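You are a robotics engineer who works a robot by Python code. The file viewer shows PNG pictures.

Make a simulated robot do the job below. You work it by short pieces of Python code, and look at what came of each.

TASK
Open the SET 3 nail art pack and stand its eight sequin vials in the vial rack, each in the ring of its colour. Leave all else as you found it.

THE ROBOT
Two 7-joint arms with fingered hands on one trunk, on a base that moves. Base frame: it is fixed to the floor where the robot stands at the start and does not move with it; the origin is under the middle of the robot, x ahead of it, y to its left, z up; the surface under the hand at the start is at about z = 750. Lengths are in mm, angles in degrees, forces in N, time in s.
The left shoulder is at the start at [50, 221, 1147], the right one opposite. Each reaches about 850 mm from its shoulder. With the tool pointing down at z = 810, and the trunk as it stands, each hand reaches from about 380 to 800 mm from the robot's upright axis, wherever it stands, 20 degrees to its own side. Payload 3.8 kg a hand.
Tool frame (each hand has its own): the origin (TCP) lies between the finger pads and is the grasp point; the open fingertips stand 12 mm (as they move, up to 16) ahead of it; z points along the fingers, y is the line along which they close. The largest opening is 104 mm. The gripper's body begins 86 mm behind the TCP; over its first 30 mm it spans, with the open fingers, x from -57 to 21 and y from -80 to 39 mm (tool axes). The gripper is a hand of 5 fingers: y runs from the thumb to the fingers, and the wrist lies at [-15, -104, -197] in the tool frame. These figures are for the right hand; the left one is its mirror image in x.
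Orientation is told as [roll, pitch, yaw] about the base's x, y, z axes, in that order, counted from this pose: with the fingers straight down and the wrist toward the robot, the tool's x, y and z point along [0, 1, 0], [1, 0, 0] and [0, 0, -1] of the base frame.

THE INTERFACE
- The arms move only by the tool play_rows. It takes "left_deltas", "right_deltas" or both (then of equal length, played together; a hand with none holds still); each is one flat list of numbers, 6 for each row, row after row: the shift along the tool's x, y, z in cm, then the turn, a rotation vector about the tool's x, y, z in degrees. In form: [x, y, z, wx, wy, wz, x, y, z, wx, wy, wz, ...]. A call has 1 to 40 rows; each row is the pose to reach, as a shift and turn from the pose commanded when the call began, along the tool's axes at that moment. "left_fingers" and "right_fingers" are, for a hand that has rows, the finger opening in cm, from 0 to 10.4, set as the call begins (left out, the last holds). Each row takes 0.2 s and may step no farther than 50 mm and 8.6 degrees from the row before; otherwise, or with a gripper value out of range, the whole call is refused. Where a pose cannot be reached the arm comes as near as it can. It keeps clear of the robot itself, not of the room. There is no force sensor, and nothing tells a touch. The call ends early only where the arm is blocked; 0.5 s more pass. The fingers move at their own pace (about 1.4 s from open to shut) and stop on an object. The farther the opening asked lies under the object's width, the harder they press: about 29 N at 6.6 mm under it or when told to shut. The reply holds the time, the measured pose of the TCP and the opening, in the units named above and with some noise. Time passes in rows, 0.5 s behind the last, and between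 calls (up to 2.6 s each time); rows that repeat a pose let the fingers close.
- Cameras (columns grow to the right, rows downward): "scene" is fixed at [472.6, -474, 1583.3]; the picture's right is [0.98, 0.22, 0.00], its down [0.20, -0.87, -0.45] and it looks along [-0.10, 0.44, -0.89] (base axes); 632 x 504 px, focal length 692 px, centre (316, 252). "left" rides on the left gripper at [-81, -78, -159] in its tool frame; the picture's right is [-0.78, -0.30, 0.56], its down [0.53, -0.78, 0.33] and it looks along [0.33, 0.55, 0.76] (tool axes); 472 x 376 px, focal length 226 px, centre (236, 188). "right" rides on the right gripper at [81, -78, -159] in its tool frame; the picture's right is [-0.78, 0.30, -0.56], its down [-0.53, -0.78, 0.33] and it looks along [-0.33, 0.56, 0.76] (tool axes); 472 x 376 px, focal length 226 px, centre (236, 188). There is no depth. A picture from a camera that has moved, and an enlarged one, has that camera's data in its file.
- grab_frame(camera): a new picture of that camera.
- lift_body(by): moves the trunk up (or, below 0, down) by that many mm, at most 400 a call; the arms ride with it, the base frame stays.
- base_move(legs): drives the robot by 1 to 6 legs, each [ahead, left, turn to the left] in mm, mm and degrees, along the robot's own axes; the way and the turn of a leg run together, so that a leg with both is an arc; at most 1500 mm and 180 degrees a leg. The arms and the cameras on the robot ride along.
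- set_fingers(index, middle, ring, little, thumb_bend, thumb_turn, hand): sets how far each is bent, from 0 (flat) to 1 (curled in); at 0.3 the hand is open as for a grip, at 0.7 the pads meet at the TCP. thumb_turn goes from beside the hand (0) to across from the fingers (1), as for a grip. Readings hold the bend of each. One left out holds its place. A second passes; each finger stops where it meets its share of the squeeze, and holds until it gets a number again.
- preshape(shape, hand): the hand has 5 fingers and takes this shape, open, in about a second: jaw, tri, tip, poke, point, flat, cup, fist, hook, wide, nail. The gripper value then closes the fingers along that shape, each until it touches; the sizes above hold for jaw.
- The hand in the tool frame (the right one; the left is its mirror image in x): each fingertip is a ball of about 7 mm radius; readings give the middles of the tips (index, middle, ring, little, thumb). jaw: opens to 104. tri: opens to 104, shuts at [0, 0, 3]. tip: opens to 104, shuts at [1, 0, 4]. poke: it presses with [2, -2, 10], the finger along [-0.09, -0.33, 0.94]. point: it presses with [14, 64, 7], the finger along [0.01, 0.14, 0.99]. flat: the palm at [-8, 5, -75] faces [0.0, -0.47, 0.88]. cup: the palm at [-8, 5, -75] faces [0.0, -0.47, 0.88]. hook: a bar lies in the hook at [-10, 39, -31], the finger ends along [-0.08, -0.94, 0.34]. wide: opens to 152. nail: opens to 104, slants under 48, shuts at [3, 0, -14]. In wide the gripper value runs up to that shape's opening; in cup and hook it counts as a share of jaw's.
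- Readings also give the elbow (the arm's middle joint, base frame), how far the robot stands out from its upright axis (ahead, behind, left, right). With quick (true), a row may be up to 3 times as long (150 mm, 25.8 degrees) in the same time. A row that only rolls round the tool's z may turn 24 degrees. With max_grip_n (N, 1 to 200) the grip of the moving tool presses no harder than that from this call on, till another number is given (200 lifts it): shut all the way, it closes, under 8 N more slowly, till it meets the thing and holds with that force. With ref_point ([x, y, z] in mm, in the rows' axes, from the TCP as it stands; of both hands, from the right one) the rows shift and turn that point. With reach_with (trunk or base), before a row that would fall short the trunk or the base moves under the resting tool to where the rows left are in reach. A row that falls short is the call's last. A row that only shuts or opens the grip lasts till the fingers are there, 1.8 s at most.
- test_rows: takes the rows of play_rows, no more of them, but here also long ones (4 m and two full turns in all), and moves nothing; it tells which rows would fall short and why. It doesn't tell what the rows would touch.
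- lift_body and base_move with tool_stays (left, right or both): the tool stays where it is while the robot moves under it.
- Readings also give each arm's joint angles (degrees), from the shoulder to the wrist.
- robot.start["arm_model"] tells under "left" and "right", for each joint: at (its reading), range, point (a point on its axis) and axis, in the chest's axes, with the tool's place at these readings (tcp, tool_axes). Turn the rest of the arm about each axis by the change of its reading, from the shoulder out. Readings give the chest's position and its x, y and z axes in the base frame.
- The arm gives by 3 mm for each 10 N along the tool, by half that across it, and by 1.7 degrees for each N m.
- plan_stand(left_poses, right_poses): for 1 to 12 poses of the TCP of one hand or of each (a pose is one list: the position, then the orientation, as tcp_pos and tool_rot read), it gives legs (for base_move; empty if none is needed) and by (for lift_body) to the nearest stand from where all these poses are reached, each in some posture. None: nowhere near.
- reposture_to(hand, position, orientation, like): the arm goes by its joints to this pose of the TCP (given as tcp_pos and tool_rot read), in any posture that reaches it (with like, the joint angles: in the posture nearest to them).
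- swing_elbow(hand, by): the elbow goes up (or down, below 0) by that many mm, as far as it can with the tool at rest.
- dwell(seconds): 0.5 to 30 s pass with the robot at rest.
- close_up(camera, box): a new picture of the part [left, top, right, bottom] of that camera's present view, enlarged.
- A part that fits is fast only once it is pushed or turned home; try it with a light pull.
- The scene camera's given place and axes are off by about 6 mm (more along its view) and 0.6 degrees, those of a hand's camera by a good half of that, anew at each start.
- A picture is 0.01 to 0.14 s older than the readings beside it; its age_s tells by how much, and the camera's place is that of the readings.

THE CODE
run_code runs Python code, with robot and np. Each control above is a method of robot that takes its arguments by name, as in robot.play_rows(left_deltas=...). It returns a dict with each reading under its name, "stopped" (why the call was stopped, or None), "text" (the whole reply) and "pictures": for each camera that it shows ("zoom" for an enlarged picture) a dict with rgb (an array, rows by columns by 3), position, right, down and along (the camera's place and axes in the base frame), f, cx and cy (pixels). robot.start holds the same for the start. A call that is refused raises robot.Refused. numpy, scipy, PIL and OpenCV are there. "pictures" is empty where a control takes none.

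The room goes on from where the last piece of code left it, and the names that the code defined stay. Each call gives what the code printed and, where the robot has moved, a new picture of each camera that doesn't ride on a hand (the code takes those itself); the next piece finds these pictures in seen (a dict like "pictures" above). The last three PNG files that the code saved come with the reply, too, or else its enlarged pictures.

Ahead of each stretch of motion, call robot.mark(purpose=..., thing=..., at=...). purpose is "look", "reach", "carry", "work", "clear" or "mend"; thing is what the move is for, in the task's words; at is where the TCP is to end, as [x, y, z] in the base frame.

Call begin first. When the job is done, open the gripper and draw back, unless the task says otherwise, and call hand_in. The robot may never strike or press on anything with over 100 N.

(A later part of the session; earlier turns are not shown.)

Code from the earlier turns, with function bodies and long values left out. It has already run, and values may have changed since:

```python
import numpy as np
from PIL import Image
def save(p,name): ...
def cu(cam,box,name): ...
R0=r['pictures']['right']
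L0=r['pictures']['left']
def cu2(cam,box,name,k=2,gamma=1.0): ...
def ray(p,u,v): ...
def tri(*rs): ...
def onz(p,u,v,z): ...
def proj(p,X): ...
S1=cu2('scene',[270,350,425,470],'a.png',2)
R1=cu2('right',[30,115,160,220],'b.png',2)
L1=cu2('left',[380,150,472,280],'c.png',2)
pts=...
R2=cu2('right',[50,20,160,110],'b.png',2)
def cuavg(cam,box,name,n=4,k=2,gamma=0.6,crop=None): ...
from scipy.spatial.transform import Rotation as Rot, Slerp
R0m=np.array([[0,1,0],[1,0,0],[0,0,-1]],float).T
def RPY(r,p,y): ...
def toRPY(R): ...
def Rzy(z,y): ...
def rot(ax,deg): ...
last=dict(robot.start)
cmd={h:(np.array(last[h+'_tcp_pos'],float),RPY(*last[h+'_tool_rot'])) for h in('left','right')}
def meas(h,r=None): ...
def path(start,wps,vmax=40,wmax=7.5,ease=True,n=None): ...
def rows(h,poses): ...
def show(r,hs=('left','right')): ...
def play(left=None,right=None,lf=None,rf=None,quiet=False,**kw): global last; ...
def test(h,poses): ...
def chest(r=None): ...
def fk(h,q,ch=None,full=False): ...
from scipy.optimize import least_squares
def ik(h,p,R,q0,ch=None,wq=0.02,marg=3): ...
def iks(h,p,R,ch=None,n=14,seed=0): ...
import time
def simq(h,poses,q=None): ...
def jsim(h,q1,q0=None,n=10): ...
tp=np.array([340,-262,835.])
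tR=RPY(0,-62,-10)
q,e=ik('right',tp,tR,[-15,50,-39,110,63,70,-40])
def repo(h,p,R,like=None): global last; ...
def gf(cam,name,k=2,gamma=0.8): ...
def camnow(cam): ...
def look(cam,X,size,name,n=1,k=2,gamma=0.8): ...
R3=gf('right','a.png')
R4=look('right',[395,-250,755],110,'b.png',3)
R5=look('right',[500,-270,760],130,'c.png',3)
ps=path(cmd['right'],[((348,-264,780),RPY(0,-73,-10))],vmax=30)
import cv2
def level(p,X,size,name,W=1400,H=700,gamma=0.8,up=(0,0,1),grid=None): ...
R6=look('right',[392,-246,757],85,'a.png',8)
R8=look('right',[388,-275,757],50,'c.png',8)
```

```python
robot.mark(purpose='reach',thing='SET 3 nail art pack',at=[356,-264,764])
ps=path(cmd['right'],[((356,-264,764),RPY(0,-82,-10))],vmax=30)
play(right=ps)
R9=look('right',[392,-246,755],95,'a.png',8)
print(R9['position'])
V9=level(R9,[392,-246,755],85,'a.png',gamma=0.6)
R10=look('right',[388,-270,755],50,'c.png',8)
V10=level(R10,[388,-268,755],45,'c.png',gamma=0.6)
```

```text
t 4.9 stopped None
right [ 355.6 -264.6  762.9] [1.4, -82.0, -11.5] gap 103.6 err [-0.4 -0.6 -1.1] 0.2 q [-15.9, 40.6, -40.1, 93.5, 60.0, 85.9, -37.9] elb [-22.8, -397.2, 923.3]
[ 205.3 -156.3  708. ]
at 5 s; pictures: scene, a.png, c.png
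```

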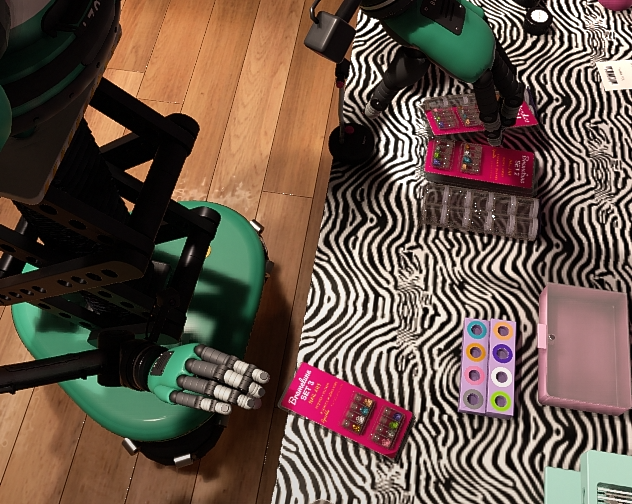

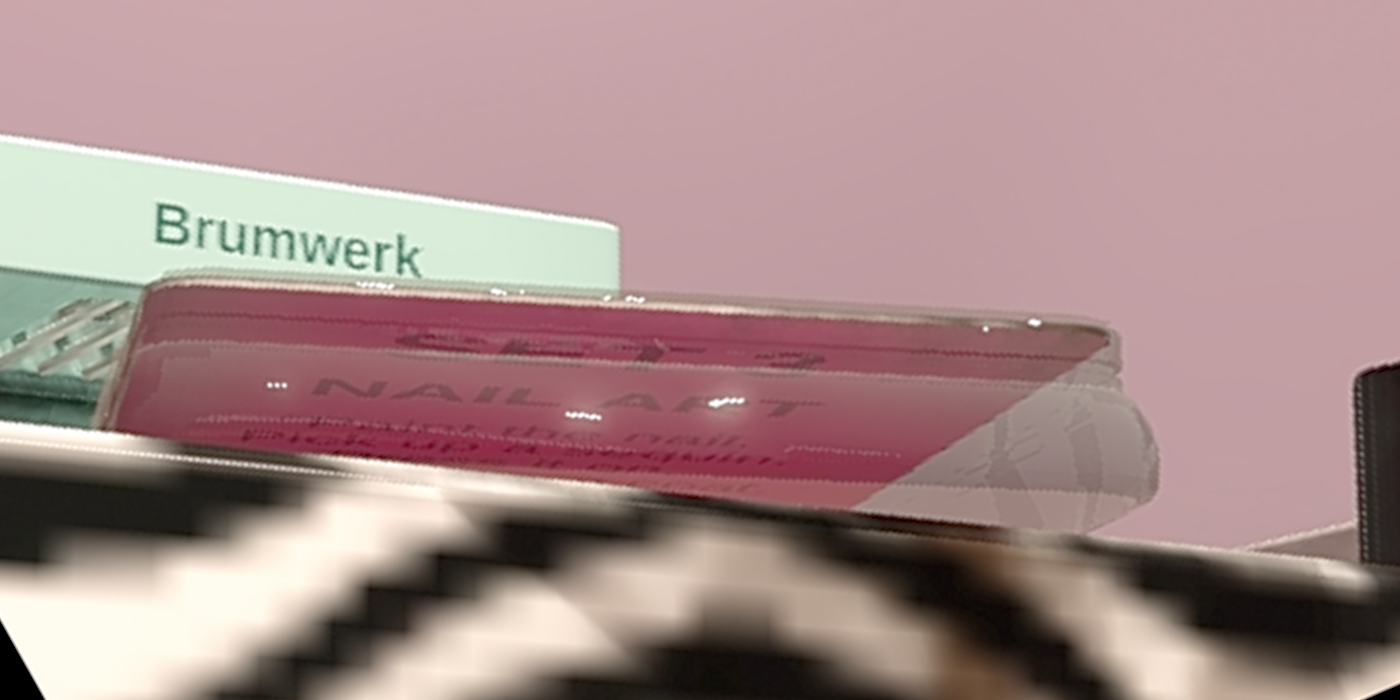

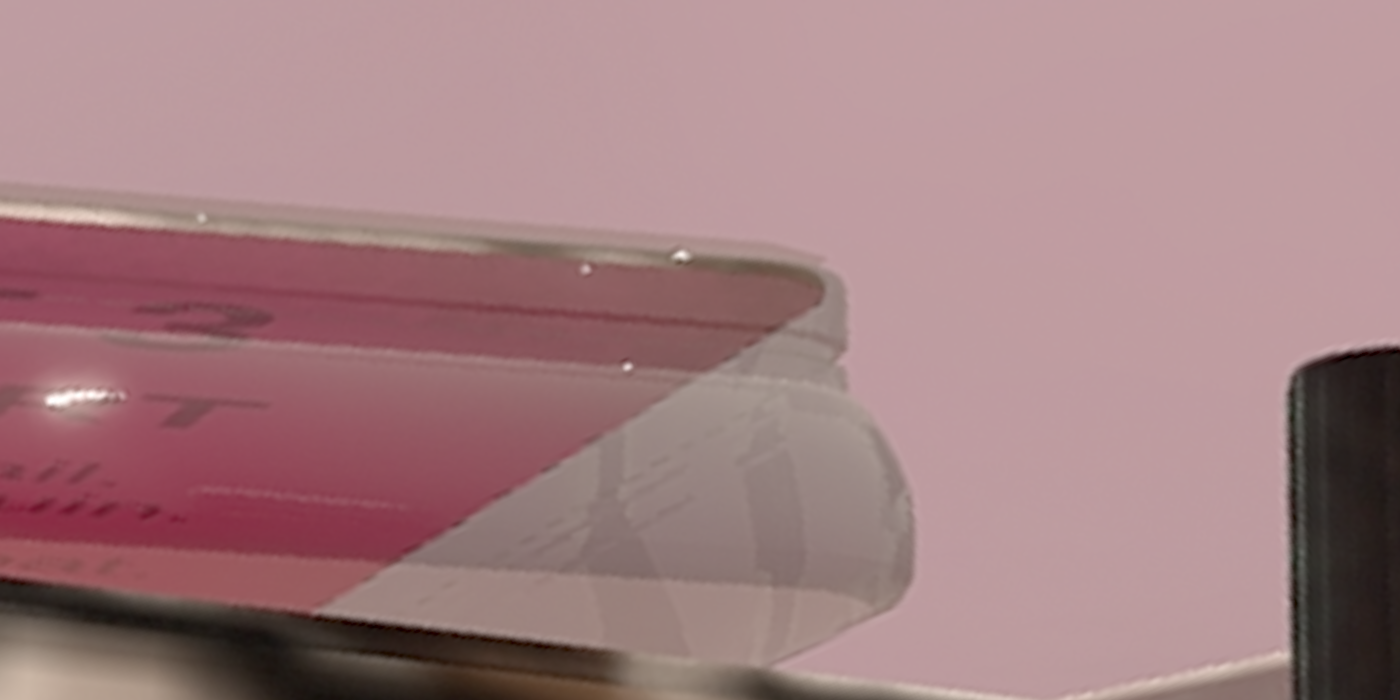

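```python
def tiles(cam,boxes):
    return [dict(robot.close_up(camera=cam,box=b)['pictures']['zoom']) for b in boxes]
SB=[[x,y,x+158,y+126] for x in(270,390,474) for y in(200,290,378)]
ST=tiles('scene',SB)
VIEWS=[('right',R0,meas('right',robot.start)),('left',L0,meas('left',robot.start))]
# camera mount in tool frame, as given
def mount(p,pose):
    t,R=pose
    return R.T@(np.array(p['position'])-t), R.T@np.array([p['right'],p['down'],p['along']]).T
MNT={'right':mount(R0,meas('right',robot.start)),'left':mount(L0,meas('left',robot.start))}
print(MNT)
def vcam(h,t,R):
    o,M=MNT[h];A=R@M
    return dict(position=np.array(t)+R@o,right=A[:,0],down=A[:,1],along=A[:,2],f=225.5,cx=236,cy=188)
for t,pi in(((460,-280,833),-82),((450,-280,830),-76)):
    v=vcam('right',t,RPY(0,pi,-6));print(v['position'].round(0),[proj(v,X).round(0) for X in([398,-213,758],[385,-272,758],[382,-275,747],[395,-210,747],[544,-245,758])])
ps=path(cmd['right'],[((368,-266,815),RPY(0,-80,-9)),((400,-272,830),RPY(0,-78,-8)),((450,-280,830),RPY(0,-76,-6))],vmax=30)
test('right',ps)
```

```text
{'right': (array([  78.9,  -77.1, -156.4]), array([[-0.7764, -0.5346, -0.3336],
       [ 0.2968, -0.7773,  0.5549],
       [-0.556 ,  0.3318,  0.7621]])), 'left': (array([ -80.66478852,  -77.54090465, -157.6       ]), array([[-0.77608185,  0.53525688,  0.33333223],
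       [-0.29755497, -0.77696698,  0.55478262],
       [ 0.556     ,  0.3314    ,  0.7622    ]]))}
[ 304. -184.  778.] [array([113., 327.]), array([255., 380.]), array([256., 420.]), array([ 84., 366.]), array([121., 286.])]
[ 289. -184.  793.] [array([104., 321.]), array([228., 370.]), array([226., 403.]), array([ 78., 353.]), array([127., 270.])]
every row is in reach
right fingertips at the last pose, as now bent (base frame): [[467.0, -276.0, 886.0], [467.0, -293.0, 886.0], [461.0, -309.0, 887.0], [441.0, -322.0, 890.0], [438.0, -279.0, 772.0]]
at 5 s; pictures: scene, 133_zoom.png, 134_zoom.png, 135_zoom.png
```

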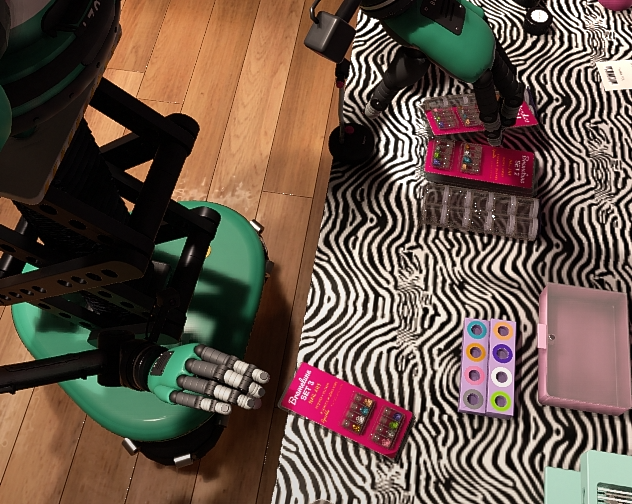

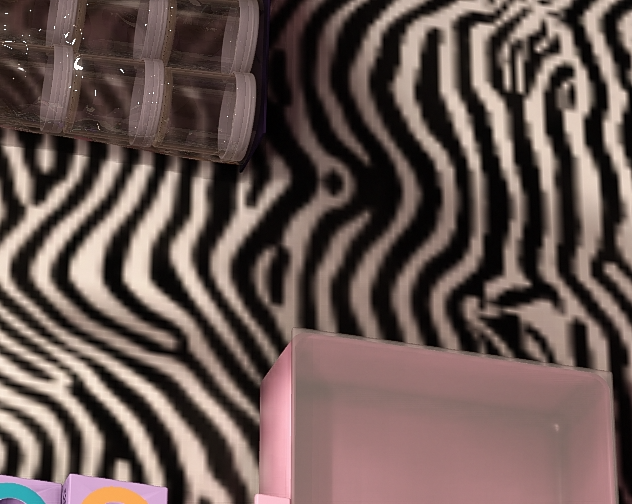

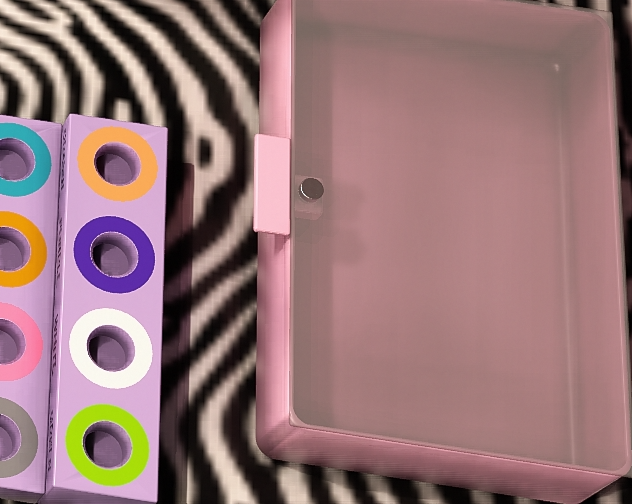

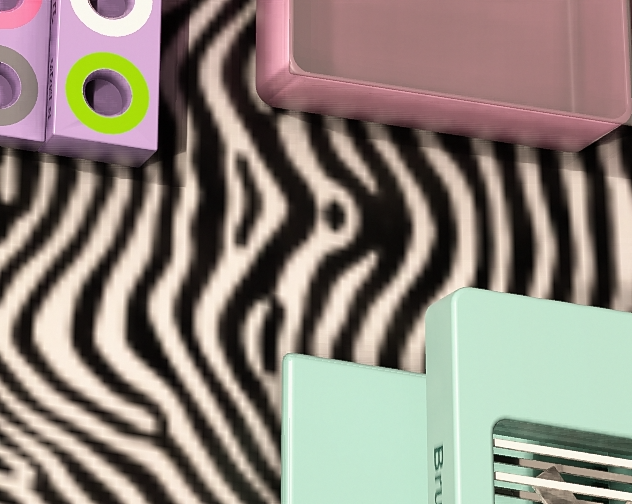

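```python
robot.mark(purpose='reach',thing='SET 3 nail art pack',at=[452,-280,824])
ps=path(cmd['right'],[((366,-266,812),RPY(0,-80,-9)),((400,-272,824),RPY(0,-77,-8)),((452,-280,824),RPY(0,-74,-6))],vmax=32)
play(right=ps,rf=76)
def keep(h):
    p=camnow(h);VIEWS.append((h,p,meas(h)));return p
p=keep('right');print(p['position'],mount(p,meas('right'))[0])
A1=look('right',[397,-217,754],40,'a.png',6);level(A1,[397,-217,754],34,'a.png',W=1200,H=800,gamma=0.7)
A2=look('right',[387,-266,754],40,'b.png',6);level(A2,[387,-266,754],34,'b.png',W=1200,H=800,gamma=0.7)
A3=look('right',[430,-240,756],130,'c.png',6);level(A3,[430,-245,758],110,'c.png',W=1400,H=800,gamma=0.7)
```

```text
t 6.5 stopped None
right [ 452.  -280.5  825.7] [0.1, -73.9, -6.1] gap 73.8 err [ 0.  -0.5  1.7] 0.1 q [-11.7, 50.5, -32.2, 107.7, 75.9, 64.8, -43.7] elb [7.2, -433.5, 952.9]
[ 288.7 -182.2  794. ] [  80.66483113  -78.38253495 -157.11153119]
at 6 s; pictures: scene, a.png, b.png, c.png
```

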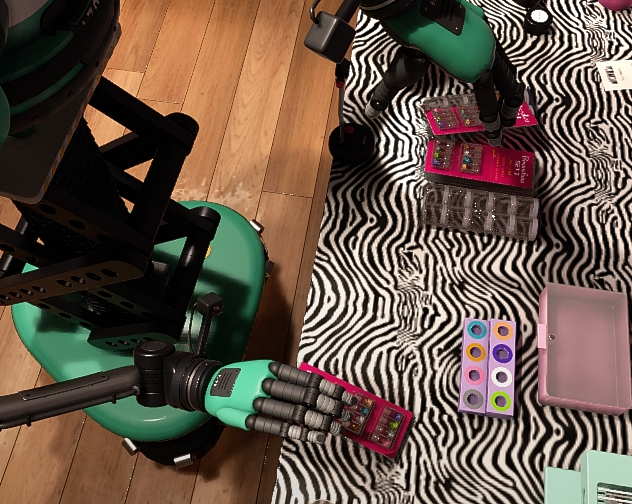

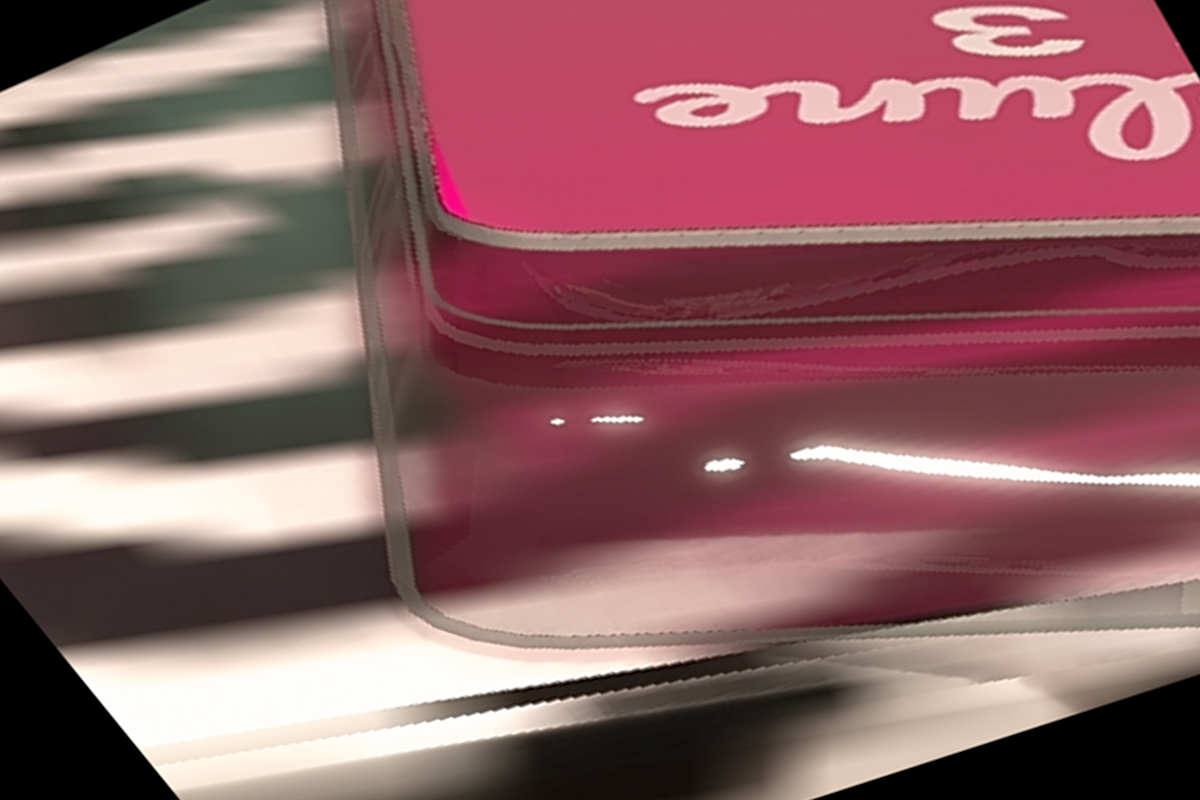

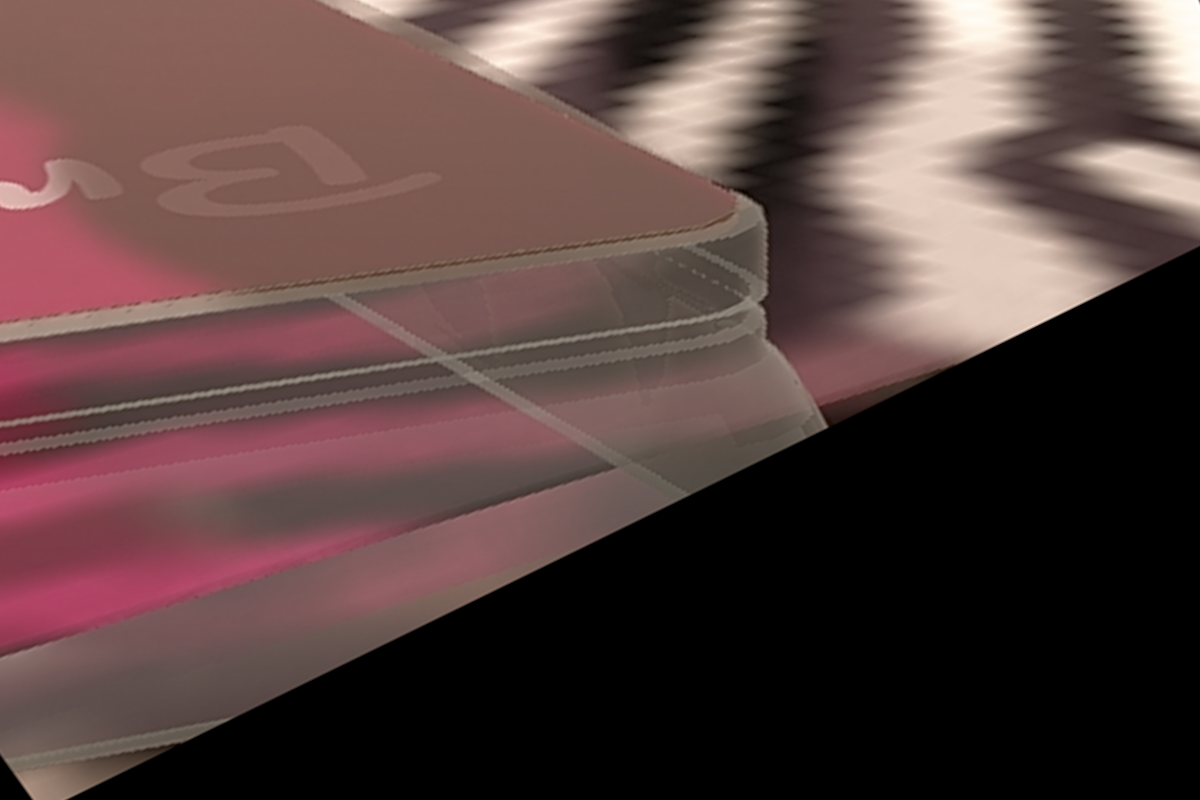

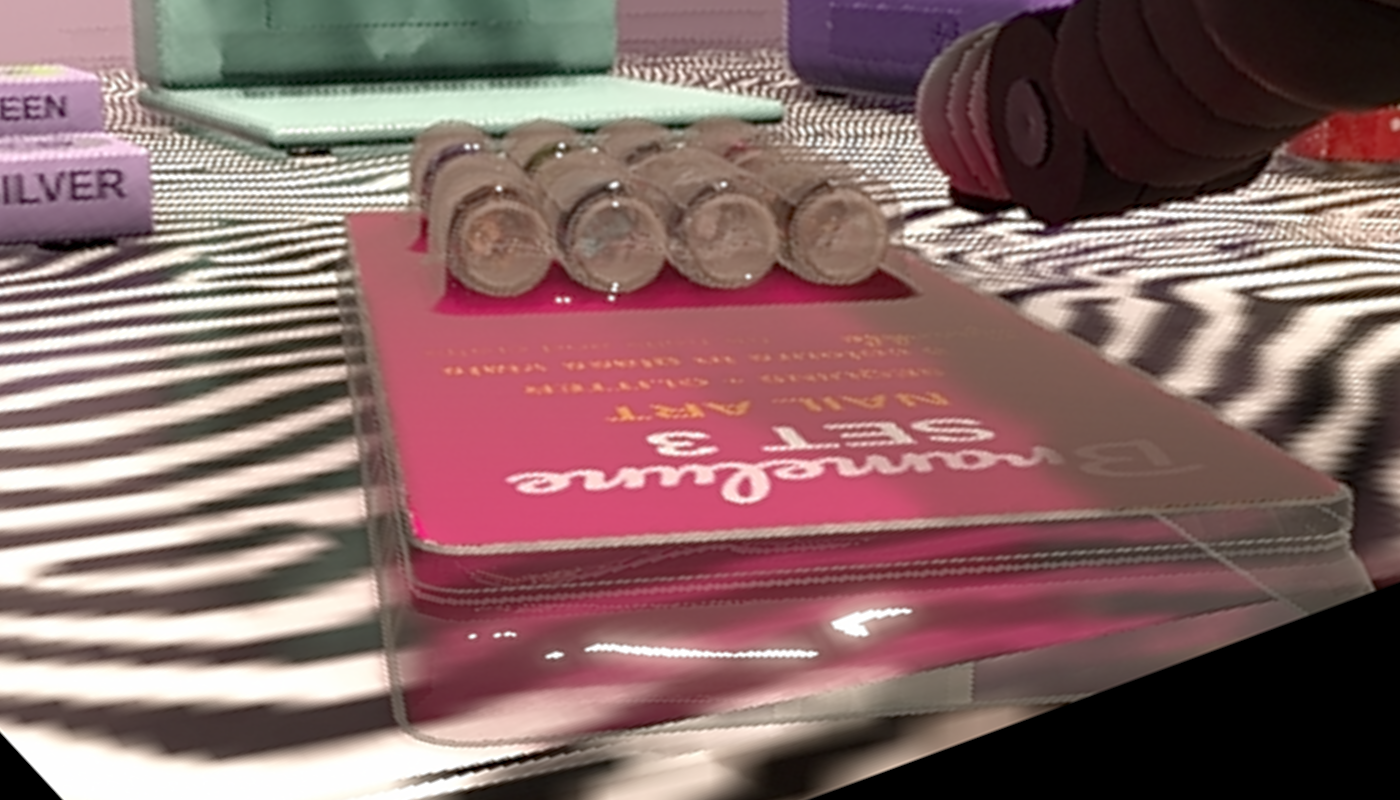

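```python
c={n:onz(S1,*pts[n][0],758)[:2] for n in('cardTR','cardTL','cardBR','cardBL')}
C=sum(c.values())/4;U=(c['cardBR']+c['cardBL']-c['cardTR']-c['cardTL'])/2;print(np.linalg.norm(U));U/=np.linalg.norm(U);Vv=np.array([-U[1],U[0]])
print(C,np.degrees(np.arctan2(U[1],U[0])))
def uv(px,z,p=S1):
    d=onz(p,*px,z)[:2]-C;return np.array([d@U,d@Vv]).round(1)
for n in c:print(n,uv(pts[n][0],758))
for px in[(685,350),(866,428),(735,722),(553,630),(925,462),(1108,545),(982,838),(795,745)]:print('blister',uv(px,760))
for n,px in dict(o_cap=(688,385),o_bot=(836,455),g_cap=(590,595),g_bot=(738,678),pu_cap=(927,498),pu_bot=(1075,570),pi_cap=(835,715),pi_bot=(983,792)).items():print(n,uv(px,764))
def frame(head):
    a=np.radians(head);u=np.array([np.cos(a),np.sin(a),0]);return u,np.array([-u[1],u[0],0])
u3,v3=frame(-12.7);Z=np.array([0,0,1.])
Cp=np.array([464.5,-259,0.])
RR=Rzy(-Z,v3);RL=Rzy(u3*np.sin(np.radians(45))-Z*np.cos(np.radians(45)),-v3)
hr=Cp+u3*22+Z*850;hl=Cp+u3*-70+v3*25+Z*820
psr=path(cmd['right'],[(np.array([470,-280,865.]),RPY(0,-45,20)),(hr,RR)],vmax=35)
psl=path(cmd['left'],[(np.array([440,-110,940.]),RPY(-10,-15,-45)),(hl,RL)],vmax=35)
simq('right',psr);test('right',psr);simq('left',psl);test('left',psl)
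```

```text
147.38916174536047
[ 463.525 -268.125] -12.758605202624855
cardTR [-74.2  30.4]
cardTL [-73.2 -30.4]
cardBR [73.8 30.5]
cardBL [ 73.6 -30.5]
blister [-0.3 23.3]
blister [28.6 24.1]
blister [ 28.3 -23.3]
blister [ -0.8 -22.5]
blister [38.3 23.2]
blister [67.2 23.3]
blister [ 66.7 -23.1]
blister [ 37.4 -22.6]
o_cap [ 2.5 17.6]
o_bot [26.3 17.5]
g_cap [  2.2 -16.5]
g_bot [ 26.3 -18.2]
pu_cap [40.7 17.4]
pu_bot [64.1 16.9]
pi_cap [ 41.  -17.1]
pi_bot [ 64.3 -18. ]
[ 454. -280.  828.] [-13.  54. -31. 110.  79.  61. -44.] 0.0 elb [   8. -449.  967.] wr [ 233. -283.  794.]
[ 457. -280.  836.] [-15.  61. -28. 115.  85.  56. -44.] 0.0 elb [  14. -472.  998.] wr [ 235. -302.  823.]
[ 461. -280.  844.] [-17.  70. -26. 119.  92.  50. -43.] 0.0 elb [  26. -492. 1034.] wr [ 241. -320.  853.]
[ 464. -280.  852.] [-18.  79. -23. 122.  98.  46. -40.] 0.0 elb [  45. -507. 1077.] wr [ 250. -338.  882.]
[ 468. -280.  859.] [-17.  89. -22. 124. 103.  42. -35.] 0.0 elb [  68. -514. 1123.] wr [ 263. -355.  911.]
[ 470. -280.  865.] [-16.  97. -22. 124. 103.  37. -28.] 0.0 elb [  85. -514. 1159.] wr [ 279. -371.  935.]
[ 472. -278.  863.] [-16. 100. -20. 122.  97.  30. -22.] 0.0 elb [  92. -511. 1176.] wr [ 294. -382.  950.]
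[ 474. -276.  861.] [-19. 105. -15. 120.  89.  26. -12.] 0.0 elb [ 106. -507. 1194.] wr [ 312. -391.  965.]
[ 475. -275.  860.] [-25. 113. -10. 118.  81.  26.  -1.] 0.0 elb [ 134. -493. 1225.] wr [ 331. -397.  979.]
[ 477. -273.  858.] [-29. 123.  -9. 115.  75.  28.  10.] 0.0 elb [ 166. -469. 1256.] wr [ 352. -401.  993.]
[ 479. -271.  857.] [-31. 133.  -8. 112.  69.  32.  19.] 0.0 elb [ 196. -440. 1280.] wr [ 374. -401. 1006.]
[ 480. -270.  855.] [-34. 141.  -9. 109.  64.  36.  27.] 0.0 elb [ 221. -409. 1296.] wr [ 397. -399. 1018.]
[ 482. -268.  854.] [-35. 144.  -7. 105.  52.  36.  38.] 0.0 elb [ 232. -397. 1298.] wr [ 420. -394. 1028.]
[ 484. -266.  852.] [-37. 144.  -2. 101.  36.  36.  51.] 0.0 elb [ 237. -395. 1294.] wr [ 444. -386. 1037.]
[ 485. -265.  851.] [-39. 144.   3.  97.  21.  39.  63.] 0.0 elb [ 244. -393. 1286.] wr [ 467. -375. 1045.]
[ 486. -264.  850.] [-41. 144.   5.  95.  15.  40.  67.] 0.0 elb [ 248. -392. 1282.] wr [ 478. -369. 1047.]
every row is in reach
right fingertips at the last pose, as now bent (base frame): [[490.0, -219.0, 846.0], [507.0, -222.0, 846.0], [522.0, -225.0, 850.0], [538.0, -228.0, 864.0], [476.0, -308.0, 847.0]]
[ 490.  -56. 1057.] [  79.    8.  -54.  104.   36. -112.   62.] 0.0 elb [ 331.  237. 1068.] wr [ 384.  -31. 1252.]
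[ 482.  -65. 1038.] [  75.   11.  -55.  108.   36. -105.   59.] 0.0 elb [ 324.  252. 1049.] wr [ 375.  -19. 1229.]
[ 474.  -73. 1020.] [ 71.  14. -55. 112.  36. -99.  55.] 0.0 elb [ 315.  266. 1031.] wr [ 369.   -8. 1206.]
[ 466.  -82. 1001.] [ 67.  17. -56. 115.  36. -91.  51.] 0.0 elb [ 304.  281. 1015.] wr [ 365.    3. 1182.]
[458. -91. 982.] [ 63.  19. -56. 117.  37. -83.  47.] 0.0 elb [ 292.  294. 1000.] wr [ 363.   13. 1157.]
[450. -99. 964.] [ 60.  22. -57. 118.  38. -75.  41.] 0.0 elb [280. 306. 988.] wr [ 364.   22. 1131.]
[ 442. -108.  945.] [ 57.  24. -58. 118.  41. -67.  34.] 0.0 elb [268. 316. 978.] wr [ 367.   29. 1105.]
[ 437. -118.  931.] [ 57.  24. -61. 117.  40. -63.  29.] 0.0 elb [267. 315. 976.] wr [ 364.   22. 1090.]
[ 434. -128.  920.] [ 58.  23. -64. 116.  37. -61.  25.] 0.0 elb [270. 310. 977.] wr [ 357.    9. 1079.]
[ 430. -139.  908.] [ 58.  22. -68. 115.  35. -59.  20.] 0.0 elb [273. 304. 978.] wr [ 350.   -4. 1067.]
[ 426. -150.  896.] [ 59.  21. -71. 114.  32. -58.  16.] 0.0 elb [276. 297. 978.] wr [ 343.  -16. 1055.]
[ 422. -161.  884.] [ 60.  19. -74. 113.  30. -56.  12.] 0.0 elb [279. 290. 979.] wr [ 336.  -28. 1043.]
[ 418. -171.  873.] [ 61.  18. -78. 111.  27. -54.   8.] 0.0 elb [282. 282. 981.] wr [ 329.  -40. 1030.]
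[ 415. -182.  861.] [ 62.  16. -81. 110.  25. -52.   4.] 0.0 elb [285. 274. 982.] wr [ 322.  -52. 1017.]
[ 411. -193.  849.] [ 63.  15. -84. 108.  23. -51.   0.] 0.0 elb [288. 265. 983.] wr [ 315.  -63. 1004.]
[ 407. -204.  837.] [ 64.  13. -88. 106.  20. -49.  -4.] 0.0 elb [291. 255. 985.] wr [309. -74. 990.]
[ 403. -214.  825.] [ 65.  11. -91. 104.  18. -47.  -7.] 0.0 elb [294. 245. 987.] wr [302. -84. 976.]
[ 402. -219.  820.] [ 65.  10. -92. 102.  17. -47.  -9.] 0.0 elb [295. 240. 988.] wr [299. -89. 970.]
every row is in reach
left fingertips at the last pose, as now bent (base frame): [[387.0, -275.0, 814.0], [399.0, -279.0, 825.0], [408.0, -282.0, 840.0], [406.0, -278.0, 864.0], [416.0, -162.0, 819.0]]
at 6 s; pictures: scene
```

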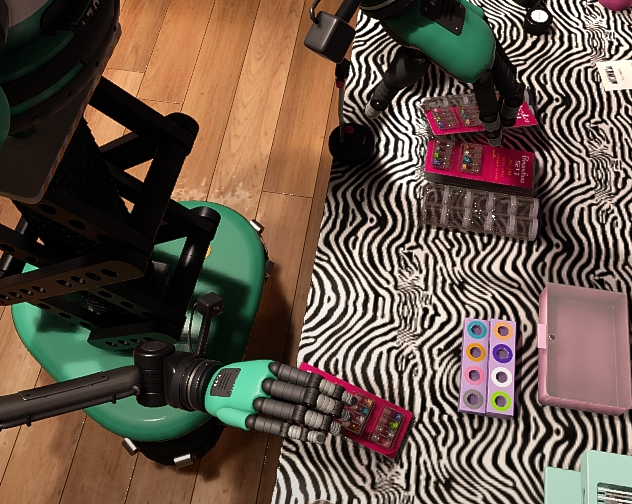

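```python
robot.mark(purpose='reach',thing='SET 3 nail art pack',at=[float(x) for x in hl])
r=robot.preshape(shape='tip',hand='left');last=r;print(r['left_fingertips'],r['left_bend'],r['left_finger_gap'])
play(left=psl,right=psr,lf=92,rf=72)
print(last['left_fingertips'],last['right_fingertips'],last['chest position'])
keep('right');keep('left')
gf('right','a.png');gf('left','b.png')
```

```text
[[0.7, 57.8, 1.6], [8.5, -4.1, -44.2], [25.7, -6.8, -52.0], [37.0, -9.3, -57.6], [-0.2, -59.2, 1.7]] [0.31, 0.9, 0.93, 0.93, 0.33, 0.97] 97.8
t 11.5 stopped None
left [ 401.3 -218.2  821. ] [45.0, 0.1, -102.9] gap 89.7 err [-0.4  1.   1. ] 0.2 q [65.7, 9.7, -92.5, 102.9, 17.5, -46.8, -8.4] elb [297.3, 239.2, 989.1]
right [ 485.7 -262.9  849. ] [0.1, 0.0, 77.3] gap 71.9 err [-0.3  0.9 -1. ] 0.1 q [-40.2, 146.9, 2.2, 95.2, 20.5, 41.3, 63.2] elb [250.1, -380.4, 1287.2]
[[0.0, 53.5, 3.9], [8.6, -4.7, -46.9], [25.5, -6.7, -55.0], [36.6, -8.2, -61.8], [-0.2, -53.9, 2.8]] [[5.2, 43.0, 3.9], [-11.1, 42.9, 4.2], [-26.9, 44.5, -1.3], [-43.1, 45.1, -13.2], [0.2, -44.1, 2.3]] [10.9, 0.4, 1153.1]
at 12 s; pictures: scene, a.png, b.png
```

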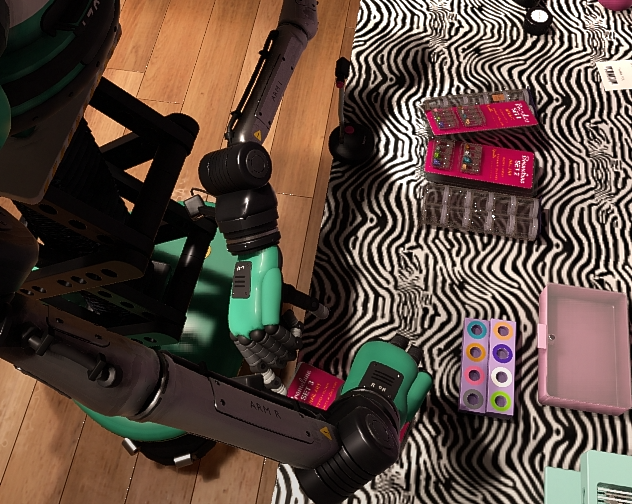

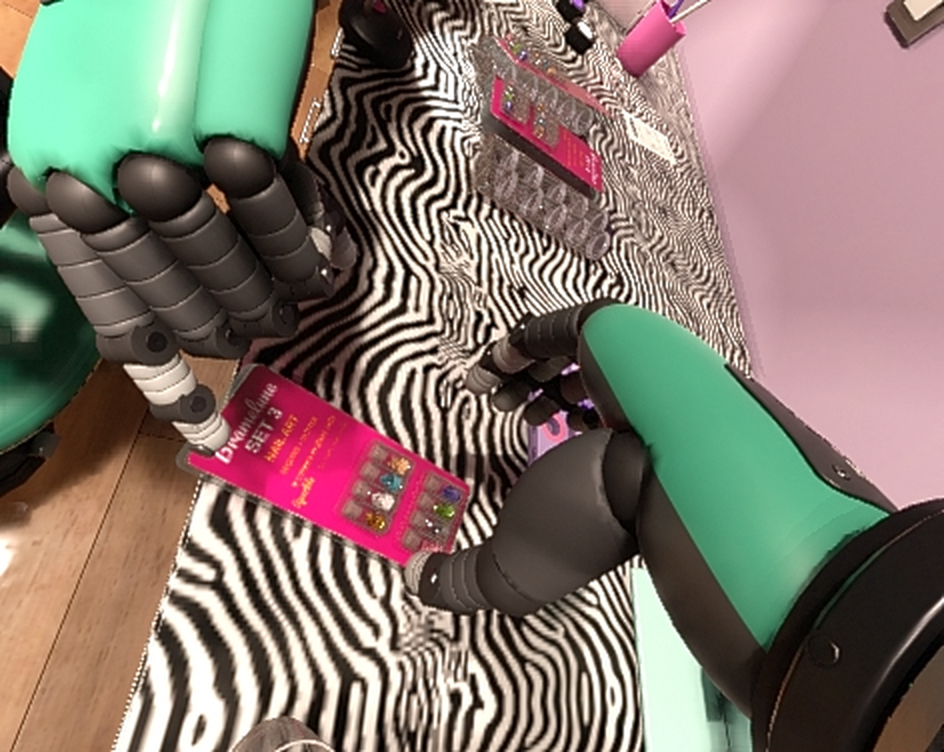

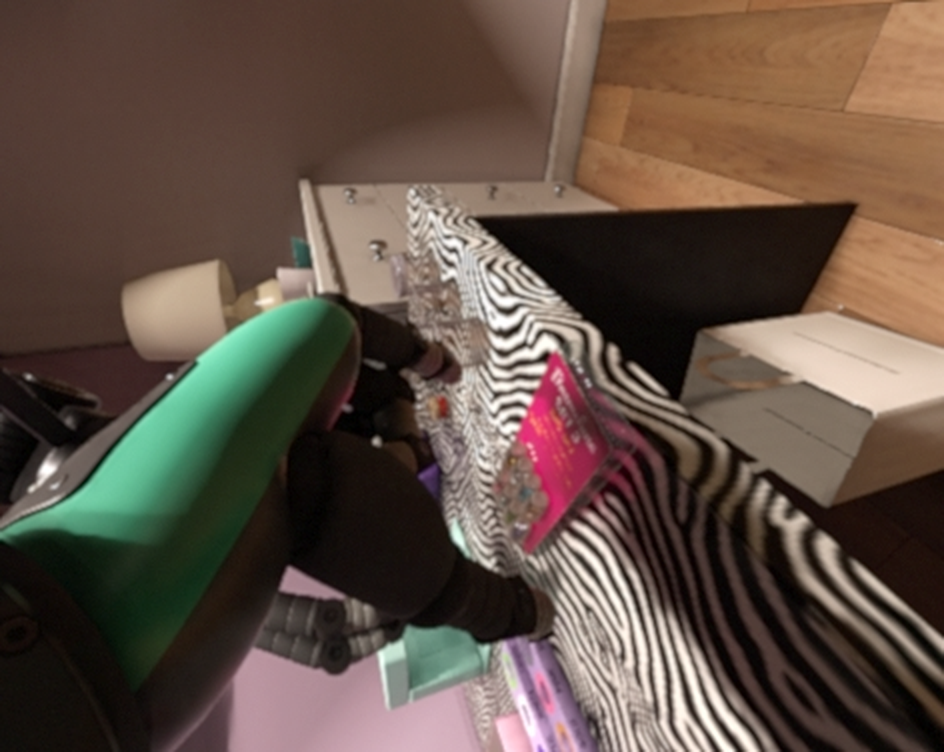

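```python
for i in range(4):
    r=robot.grab_frame(camera='right');p=r['pictures']['right'];print(p['position'],p['right'],p['along'],mount(p,meas('right'))[0].round(1))
print(r.keys(), r['text'])
for h,p,m in VIEWS: print(h,mount(p,m)[0].round(1), mount(p,cmd[h])[0].round(1))
Image.fromarray(np.zeros((4,4,3),np.uint8)).save('a.png')
```

```text
[ 390.5 -323.7 1008.3] [0.8243 0.1164 0.5541] [ 0.4455  0.4705 -0.7617] [  79.8  -80.2 -159.2]
[ 390.5 -323.7 1008.3] [0.8243 0.1164 0.5541] [ 0.4455  0.4705 -0.7617] [  79.8  -80.2 -159.2]
[ 390.5 -323.7 1008.3] [0.8243 0.1164 0.5541] [ 0.4455  0.4705 -0.7617] [  79.8  -80.2 -159.2]
[ 390.5 -323.7 1008.3] [0.8243 0.1164 0.5541] [ 0.4455  0.4705 -0.7617] [  79.8  -80.2 -159.2]
dict_keys(['stopped', 'text', 'taken', 'pictures']) taken
right [  78.9  -77.1 -156.4] [ 161.8  -93.9 -273.1]
left [ -80.7  -77.5 -157.6] [ 283.   -87.9 -289.5]
right [  80.7  -78.4 -157.1] [210.4  36.3  56. ]
right [  79.8  -80.2 -159.2] [  80.   -79.4 -158.3]
left [ -81.3  -80.1 -157.7] [ -80.7  -81.5 -158.8]
at 12 s; pictures: none, as the robot has not moved
```

```python
def campose(p): return np.array(p['position'],float),Rot.from_matrix(np.array([p['right'],p['down'],p['along']]).T).as_matrix()
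def withpose(p,t,A):
    q=dict(p);q.update(position=t,right=A[:,0],down=A[:,1],along=A[:,2]);return q
def pert(t,A,x): return t+A@x[:3],A@Rot.from_rotvec(np.radians(x[3:6])).as_matrix()
def projN(p,X):
    D=X-p['position'];z=D@p['along']
    return np.stack([p['cx']+p['f']*(D@p['right'])/z,p['cy']+p['f']*(D@p['down'])/z],-1),z
GX0,GX1,GY0,GY1,RES=385,800,-420,20,0.5
gx,gy=np.meshgrid(np.arange(GX0,GX1,RES),np.arange(GY0,GY1,RES))
def ortho(ps,z):
    acc=np.zeros(gx.shape+(3,),np.float32);W=np.zeros(gx.shape,np.float32);X=np.stack([gx,gy,np.full(gx.shape,z)],-1)
    for p in ps:
        uv_,d=projN(p,X);H_,W_=p['rgb'].shape[:2]
        m=(d>20)&(uv_[...,0]>1)&(uv_[...,0]<W_-1)&(uv_[...,1]>1)&(uv_[...,1]<H_-1)
        im=cv2.remap(np.array(p['rgb'],np.float32),(uv_[...,0]-.5).astype(np.float32),(uv_[...,1]-.5).astype(np.float32),cv2.INTER_LINEAR)
        acc+=im*m[...,None]*p['f'];W+=m*p['f']
    return acc/np.maximum(W,1e-6)[...,None],W>0
def zebramask(im,valid):
    s=cv2.GaussianBlur(im,(0,0),2);mx=s.max(-1);mn=s.min(-1)
    bad=((mx-mn)>0.42*mx+12)|((s[...,1]>s[...,0]+8))|(s[...,2]>s[...,0]+3)|~valid
    return cv2.dilate(bad.astype(np.uint8),np.ones((7,7)))==0
def match(ref,mref,im,mim,P=24,S=24,step=20,thr=0.8):
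    a=cv2.GaussianBlur(ref[...,1],(0,0),1.2);b=cv2.GaussianBlur(im[...,1],(0,0),0.8);out=[]
    for i in range(P+S,a.shape[0]-P-S,step):
        for j in range(P+S,a.shape[1]-P-S,step):
            if mim[i-P:i+P+1,j-P:j+P+1].mean()<0.97 or mref[i-P:i+P+1,j-P:j+P+1].mean()<0.9:continue
            T=b[i-P:i+P+1,j-P:j+P+1]
            if T.std()<18:continue
            r=cv2.matchTemplate(a[i-P-S:i+P+S+1,j-P-S:j+P+S+1],T,cv2.TM_CCOEFF_NORMED)
            k,l=np.unravel_index(r.argmax(),r.shape)
            if r[k,l]<thr or k in(0,2*S) or l in(0,2*S):continue
            g=np.array([r[k,l+1]-r[k,l-1],r[k+1,l]-r[k-1,l]])/2
            hxy=(r[k+1,l+1]+r[k-1,l-1]-r[k+1,l-1]-r[k-1,l+1])/4
            H=-np.array([[r[k,l+1]+r[k,l-1]-2*r[k,l],hxy],[hxy,r[k+1,l]+r[k-1,l]-2*r[k,l]]])
            w,V=np.linalg.eigh(H)
            if w[0]<0.0015:continue
            d=np.linalg.solve(H,g)
            if np.abs(d).max()>1.2:continue
            p=np.array([gx[i,j],gy[i,j]]);out.append((p,p+(np.array([l-S,k-S])+d)*RES,(V*np.sqrt(w/0.03).clip(0,1)).T))
    return out
def full(cam,n=2):
    W,H=(632,504) if cam=='scene' else (472,376)
    return tiles(cam,[[i*W//n,j*H//n,(i+1)*W//n,(j+1)*H//n] for i in range(n) for j in range(n)])
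def k1(p): q=dict(p);q['k']=1;return q
CAL=[dict(h='right',ps=[k1(R0),k1(R1),k1(R2)]),dict(h='left',ps=[k1(L0),k1(L1)]),dict(h='right',ps=[k1(VIEWS[2][1]),k1(A3)]),dict(h='right',ps=full('right')),dict(h='left',ps=full('left')),dict(h='right',ps=[k1(R3),k1(R4),k1(R5)])]
ref,v=ortho(ST,748);mref=zebramask(ref,v)
ims=[ref*(0.4+0.6*mref[...,None])]
for c_ in CAL:
    im,v=ortho(c_['ps'],748);m=zebramask(im,v);M=match(ref,mref,im,m,S=30)
    print(c_['h'],len(M),np.median([b-a for a,b,w in M],0) if M else None);ims.append(im*(0.4+0.6*m[...,None]))
Image.fromarray(np.vstack([np.hstack(ims[:3]),np.hstack(ims[3:6])]).astype(np.uint8)[::-1]).resize((1500,1060)).save('a.png')
```

```text
right 498 [ -1.05640651 -11.1067884 ]
left 626 [ 3.07268778 -9.73837444]
right 147 [  2.87628584 -10.72267801]
right 293 [ -3.64129758 -10.54570291]
left 45 [ -8.73917107 -10.42690546]
right 246 [  0.41741203 -11.03473291]
at 12 s; pictures: a.png
```

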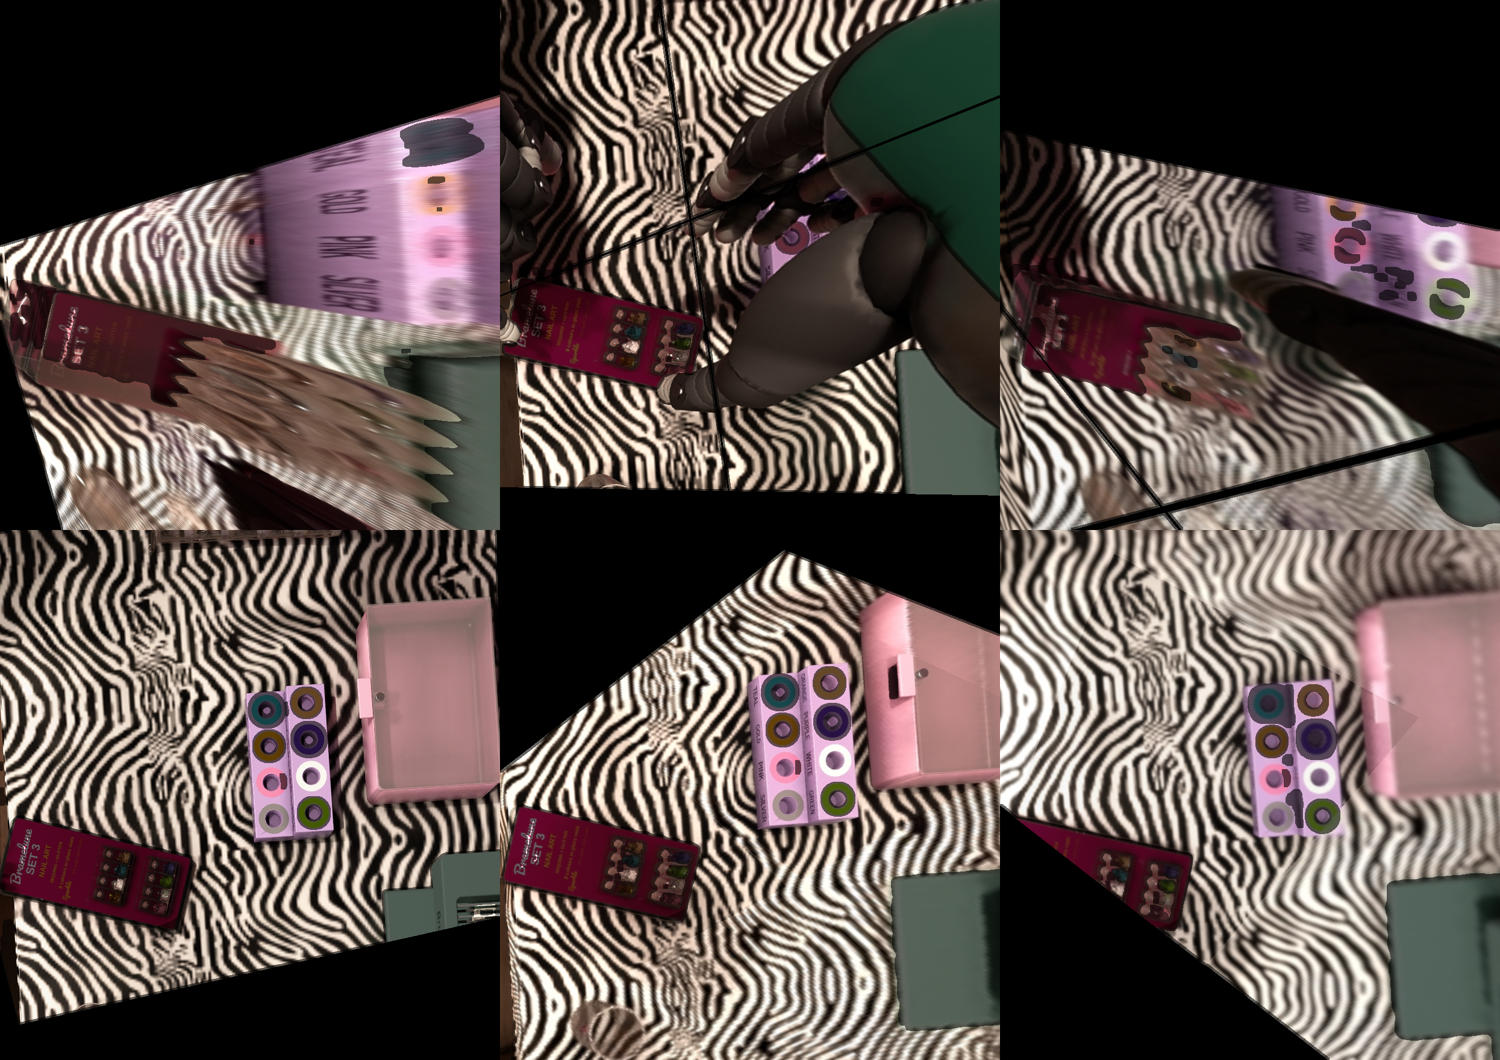

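```python
SC0=campose(ST[0])
par=dict(scene=np.zeros(6),right=np.zeros(6),left=np.zeros(6),z=748.)
for c_ in CAL: c_['x']=np.zeros(6)
def scpose(x=None): return pert(*SC0,par['scene'] if x is None else x)
def vpose(c_,m=None,x=None):
    t,A=campose(c_['ps'][0]);t,A=pert(t,A,c_['x'] if x is None else x)
    return pert(t,A,par[c_['h']] if m is None else m)
def toplane(t,A,d,z):
    D=d@A.T;return (t+D*((z-t[2])/D[:,2])[:,None])[:,:2]
def mkref():
    global ref,mref
    ref,v=ortho([withpose(p,*scpose()) for p in ST],par['z']);mref=zebramask(ref,v)
    mref&=~((gx>575)&(gx<800)&(gy>-262)&(gy<-35)); mref&=~((gx>680)&(gy<-260))
def domatch(c_,S):
    t,A=vpose(c_);im,v=ortho([withpose(p,t,A) for p in c_['ps']],par['z'])
    M=match(ref,mref,im,zebramask(im,v),S=S,step=24)
    if not M: c_['M']=None;return 0
    a=np.array([list(m[0])+[par['z']] for m in M]);b=np.array([list(m[1])+[par['z']] for m in M]);ts,As=scpose()
    dist=np.linalg.norm(a-t,axis=1)
    c_['M']=((a-t)@A,(b-ts)@As,np.array([m[2] for m in M])*np.minimum(1,(t[2]-par['z'])/dist*2.5)[:,None,None]);return len(M)
def BA(cs):
    cs=[c_ for c_ in cs if c_.get('M') is not None]
    def f(x):
        o=[x[0:6]/[6,6,9,.6,.6,.6],x[6:12]/[3,3,4,.35,.35,.35],x[12:18]/[3,3,4,.35,.35,.35],[(x[18]-750)/5]]
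        ts,As=scpose(x[:6])
        for i,c_ in enumerate(cs):
            y=x[19+6*i:25+6*i];t,A=vpose(c_,x[6:12] if c_['h']=='right' else x[12:18],y)
            d,e,w=c_['M'];r=np.einsum('nij,nj->ni',w,toplane(t,A,d,x[18])-toplane(ts,As,e,x[18])).ravel()/0.25
            o+=[np.sign(r)*np.sqrt(np.log1p(r*r)),y/[1,1,1,.2,.2,.2]]
        return np.concatenate(o)
    x0=np.concatenate([par['scene'],par['right'],par['left'],[par['z']]]+[c_['x'] for c_ in cs])
    s=least_squares(f,x0,max_nfev=40);x=s.x
    par.update(scene=x[:6],right=x[6:12],left=x[12:18],z=x[18])
    sd=np.sqrt(np.diag(np.linalg.inv(s.jac.T@s.jac)))
    for i,c_ in enumerate(cs):
        c_['x']=x[19+6*i:25+6*i];d,e,w=c_['M']
        r=np.einsum('nij,nj->ni',w,toplane(*vpose(c_),d,par['z'])-toplane(*scpose(),e,par['z']))
        print(c_['h'],len(d),'med',np.median(np.abs(r)).round(2),c_['x'].round(2))
    print({k:np.round(v,2) for k,v in par.items()});print(sd[:19].round(2))
t=time.time()
mkref();[domatch(c_,30) for c_ in CAL];BA(CAL)
mkref();[domatch(c_,8) for c_ in CAL];BA(CAL);print(time.time()-t)
```

```text
right 190 med 0.03 [-0.06  0.05 -0.51  0.03 -0.01  0.02]
left 288 med 0.05 [ 0.46 -0.19 -0.07 -0.02 -0.03  0.18]
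right 77 med 0.02 [-0.16  0.35  0.23  0.03 -0.01  0.11]
right 182 med 0.04 [-0.1  -0.72  0.93 -0.07  0.04 -0.08]
left 27 med 0.11 [-0.61 -0.05  0.69  0.1   0.07 -0.13]
right 135 med 0.02 [ 0.32 -0.1  -0.55 -0.02 -0.01 -0.06]
{'scene': array([ 5.61, -1.32, -3.79,  0.62, -0.15, -0.46]), 'right': array([ 0.07, -3.69,  1.56, -0.04,  0.03, -0.04]), 'left': array([-1.33, -2.19,  9.97,  0.25,  0.12,  0.14]), 'z': np.float64(750.59)}
[1.3  1.31 2.95 0.06 0.09 0.12 0.79 1.07 1.04 0.12 0.12 0.1  1.12 1.01
 1.34 0.17 0.14 0.15 1.14]
right 190 med 0.02 [-0.    0.01 -0.58  0.01 -0.    0.02]
left 315 med 0.02 [ 0.31 -0.11 -0.31 -0.02 -0.03  0.14]
right 75 med 0.01 [-0.16  0.35  0.24  0.04 -0.01  0.1 ]
right 178 med 0.01 [-0.08 -0.68  1.04 -0.06  0.02 -0.07]
left 80 med 0.03 [-0.47 -0.14  0.95  0.1   0.07 -0.08]
right 137 med 0.02 [ 0.26 -0.09 -0.61 -0.02  0.   -0.06]
{'scene': array([ 5.81, -1.73, -4.55,  0.6 , -0.17, -0.43]), 'right': array([ 0.09, -3.7 ,  1.27, -0.06,  0.03, -0.04]), 'left': array([-1.49, -2.21, 10.13,  0.26,  0.14,  0.19]), 'z': np.float64(750.42)}
[1.17 1.23 2.81 0.05 0.08 0.12 0.77 1.05 1.02 0.12 0.12 0.1  1.05 0.89
 1.22 0.16 0.13 0.14 1.12]
17.43937635421753
at 12 s; pictures: none, as the robot has not moved
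```

```python
def fixS(p): return withpose(p,*scpose())
def fixV(p,c_): return withpose(p,*vpose(c_))
def fixH(p,h): return withpose(p,*pert(*campose(p),par[h]))
S1c=fixS(S1);R1c=fixV(R1,CAL[0])
for n,(s,r) in pts.items(): print(n,tri(ray(S1c,*s),ray(R1c,*r)))
c={n:onz(S1c,*pts[n][0],761.5)[:2] for n in('cardTR','cardTL','cardBR','cardBL')}
C=sum(c.values())/4;U=(c['cardBR']+c['cardBL']-c['cardTR']-c['cardTL'])/2;print(np.linalg.norm(U));U/=np.linalg.norm(U);Vv=np.array([-U[1],U[0]])
print(C,np.degrees(np.arctan2(U[1],U[0])))
def draw(p,name,balls=(),pts_=(),lines=()):
    im=cv2.imread(name);k=p.get('k',1)
    for X,r_ in balls:
        u,v=proj(p,X);d=(np.array(X)-p['position'])@p['along']
        a=np.array(X)-p['position'];a/=np.linalg.norm(a);e1=np.cross(a,[0.3,0.2,1]);e1/=np.linalg.norm(e1);e2=np.cross(a,e1)
        P=np.array([proj(p,np.array(X)+r_*(e1*np.cos(t)+e2*np.sin(t))) for t in np.linspace(0,6.283,40)])
        cv2.polylines(im,[(P*8).astype(np.int32)],True,(0,255,0),1,cv2.LINE_AA,3);cv2.circle(im,(int(u),int(v)),2,(0,255,0),-1)
    for X in pts_:
        u,v=proj(p,X);cv2.drawMarker(im,(int(round(u)),int(round(v))),(255,255,0),cv2.MARKER_CROSS,12,1)
    for L in lines:
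        P=np.array([proj(p,X) for X in L]);cv2.polylines(im,[(P*8).astype(np.int32)],False,(0,255,255),1,cv2.LINE_AA,3)
    cv2.imwrite(name,im)
def tipsW(h):
    t,R=meas(h);return t+np.array(last[h+'_fingertips'])@R.T
for h,nm in(('right','a.png'),('left','b.png')):
    p=fixH(look(h,cmd[h][0],150,nm),h);draw(p,nm,[(x,7) for x in tipsW(h)]+[(x,7) for x in tipsW('left' if h=='right' else 'right')])
```

```text
cardTR (array([ 400.2, -213.2,  764.3]), [0.4, 0.4])
cardTL (array([ 387.8, -271.4,  759.7]), [0.2, 0.2])
cardBR (array([ 545. , -244.4,  762.8]), [0.2, 0.2])
cardBL (array([ 531.9, -303.9,  761.5]), [0.2, 0.2])
three (array([ 418.2, -234.6,  757.1]), [0.1, 0.1])
dark1 (array([ 518.3, -300.3,  759.5]), [0.7, 0.7])
dark2 (array([ 534. , -293.6,  760.8]), [0.4, 0.4])
orange (array([ 490.8, -246. ,  767.8]), [0.1, 0.1])
pink (array([ 520.1, -286.8,  766.9]), [0.1, 0.1])
147.99582764388998
[ 466.275 -257.875] -12.388135294848274
at 12 s; pictures: a.png, b.png
```

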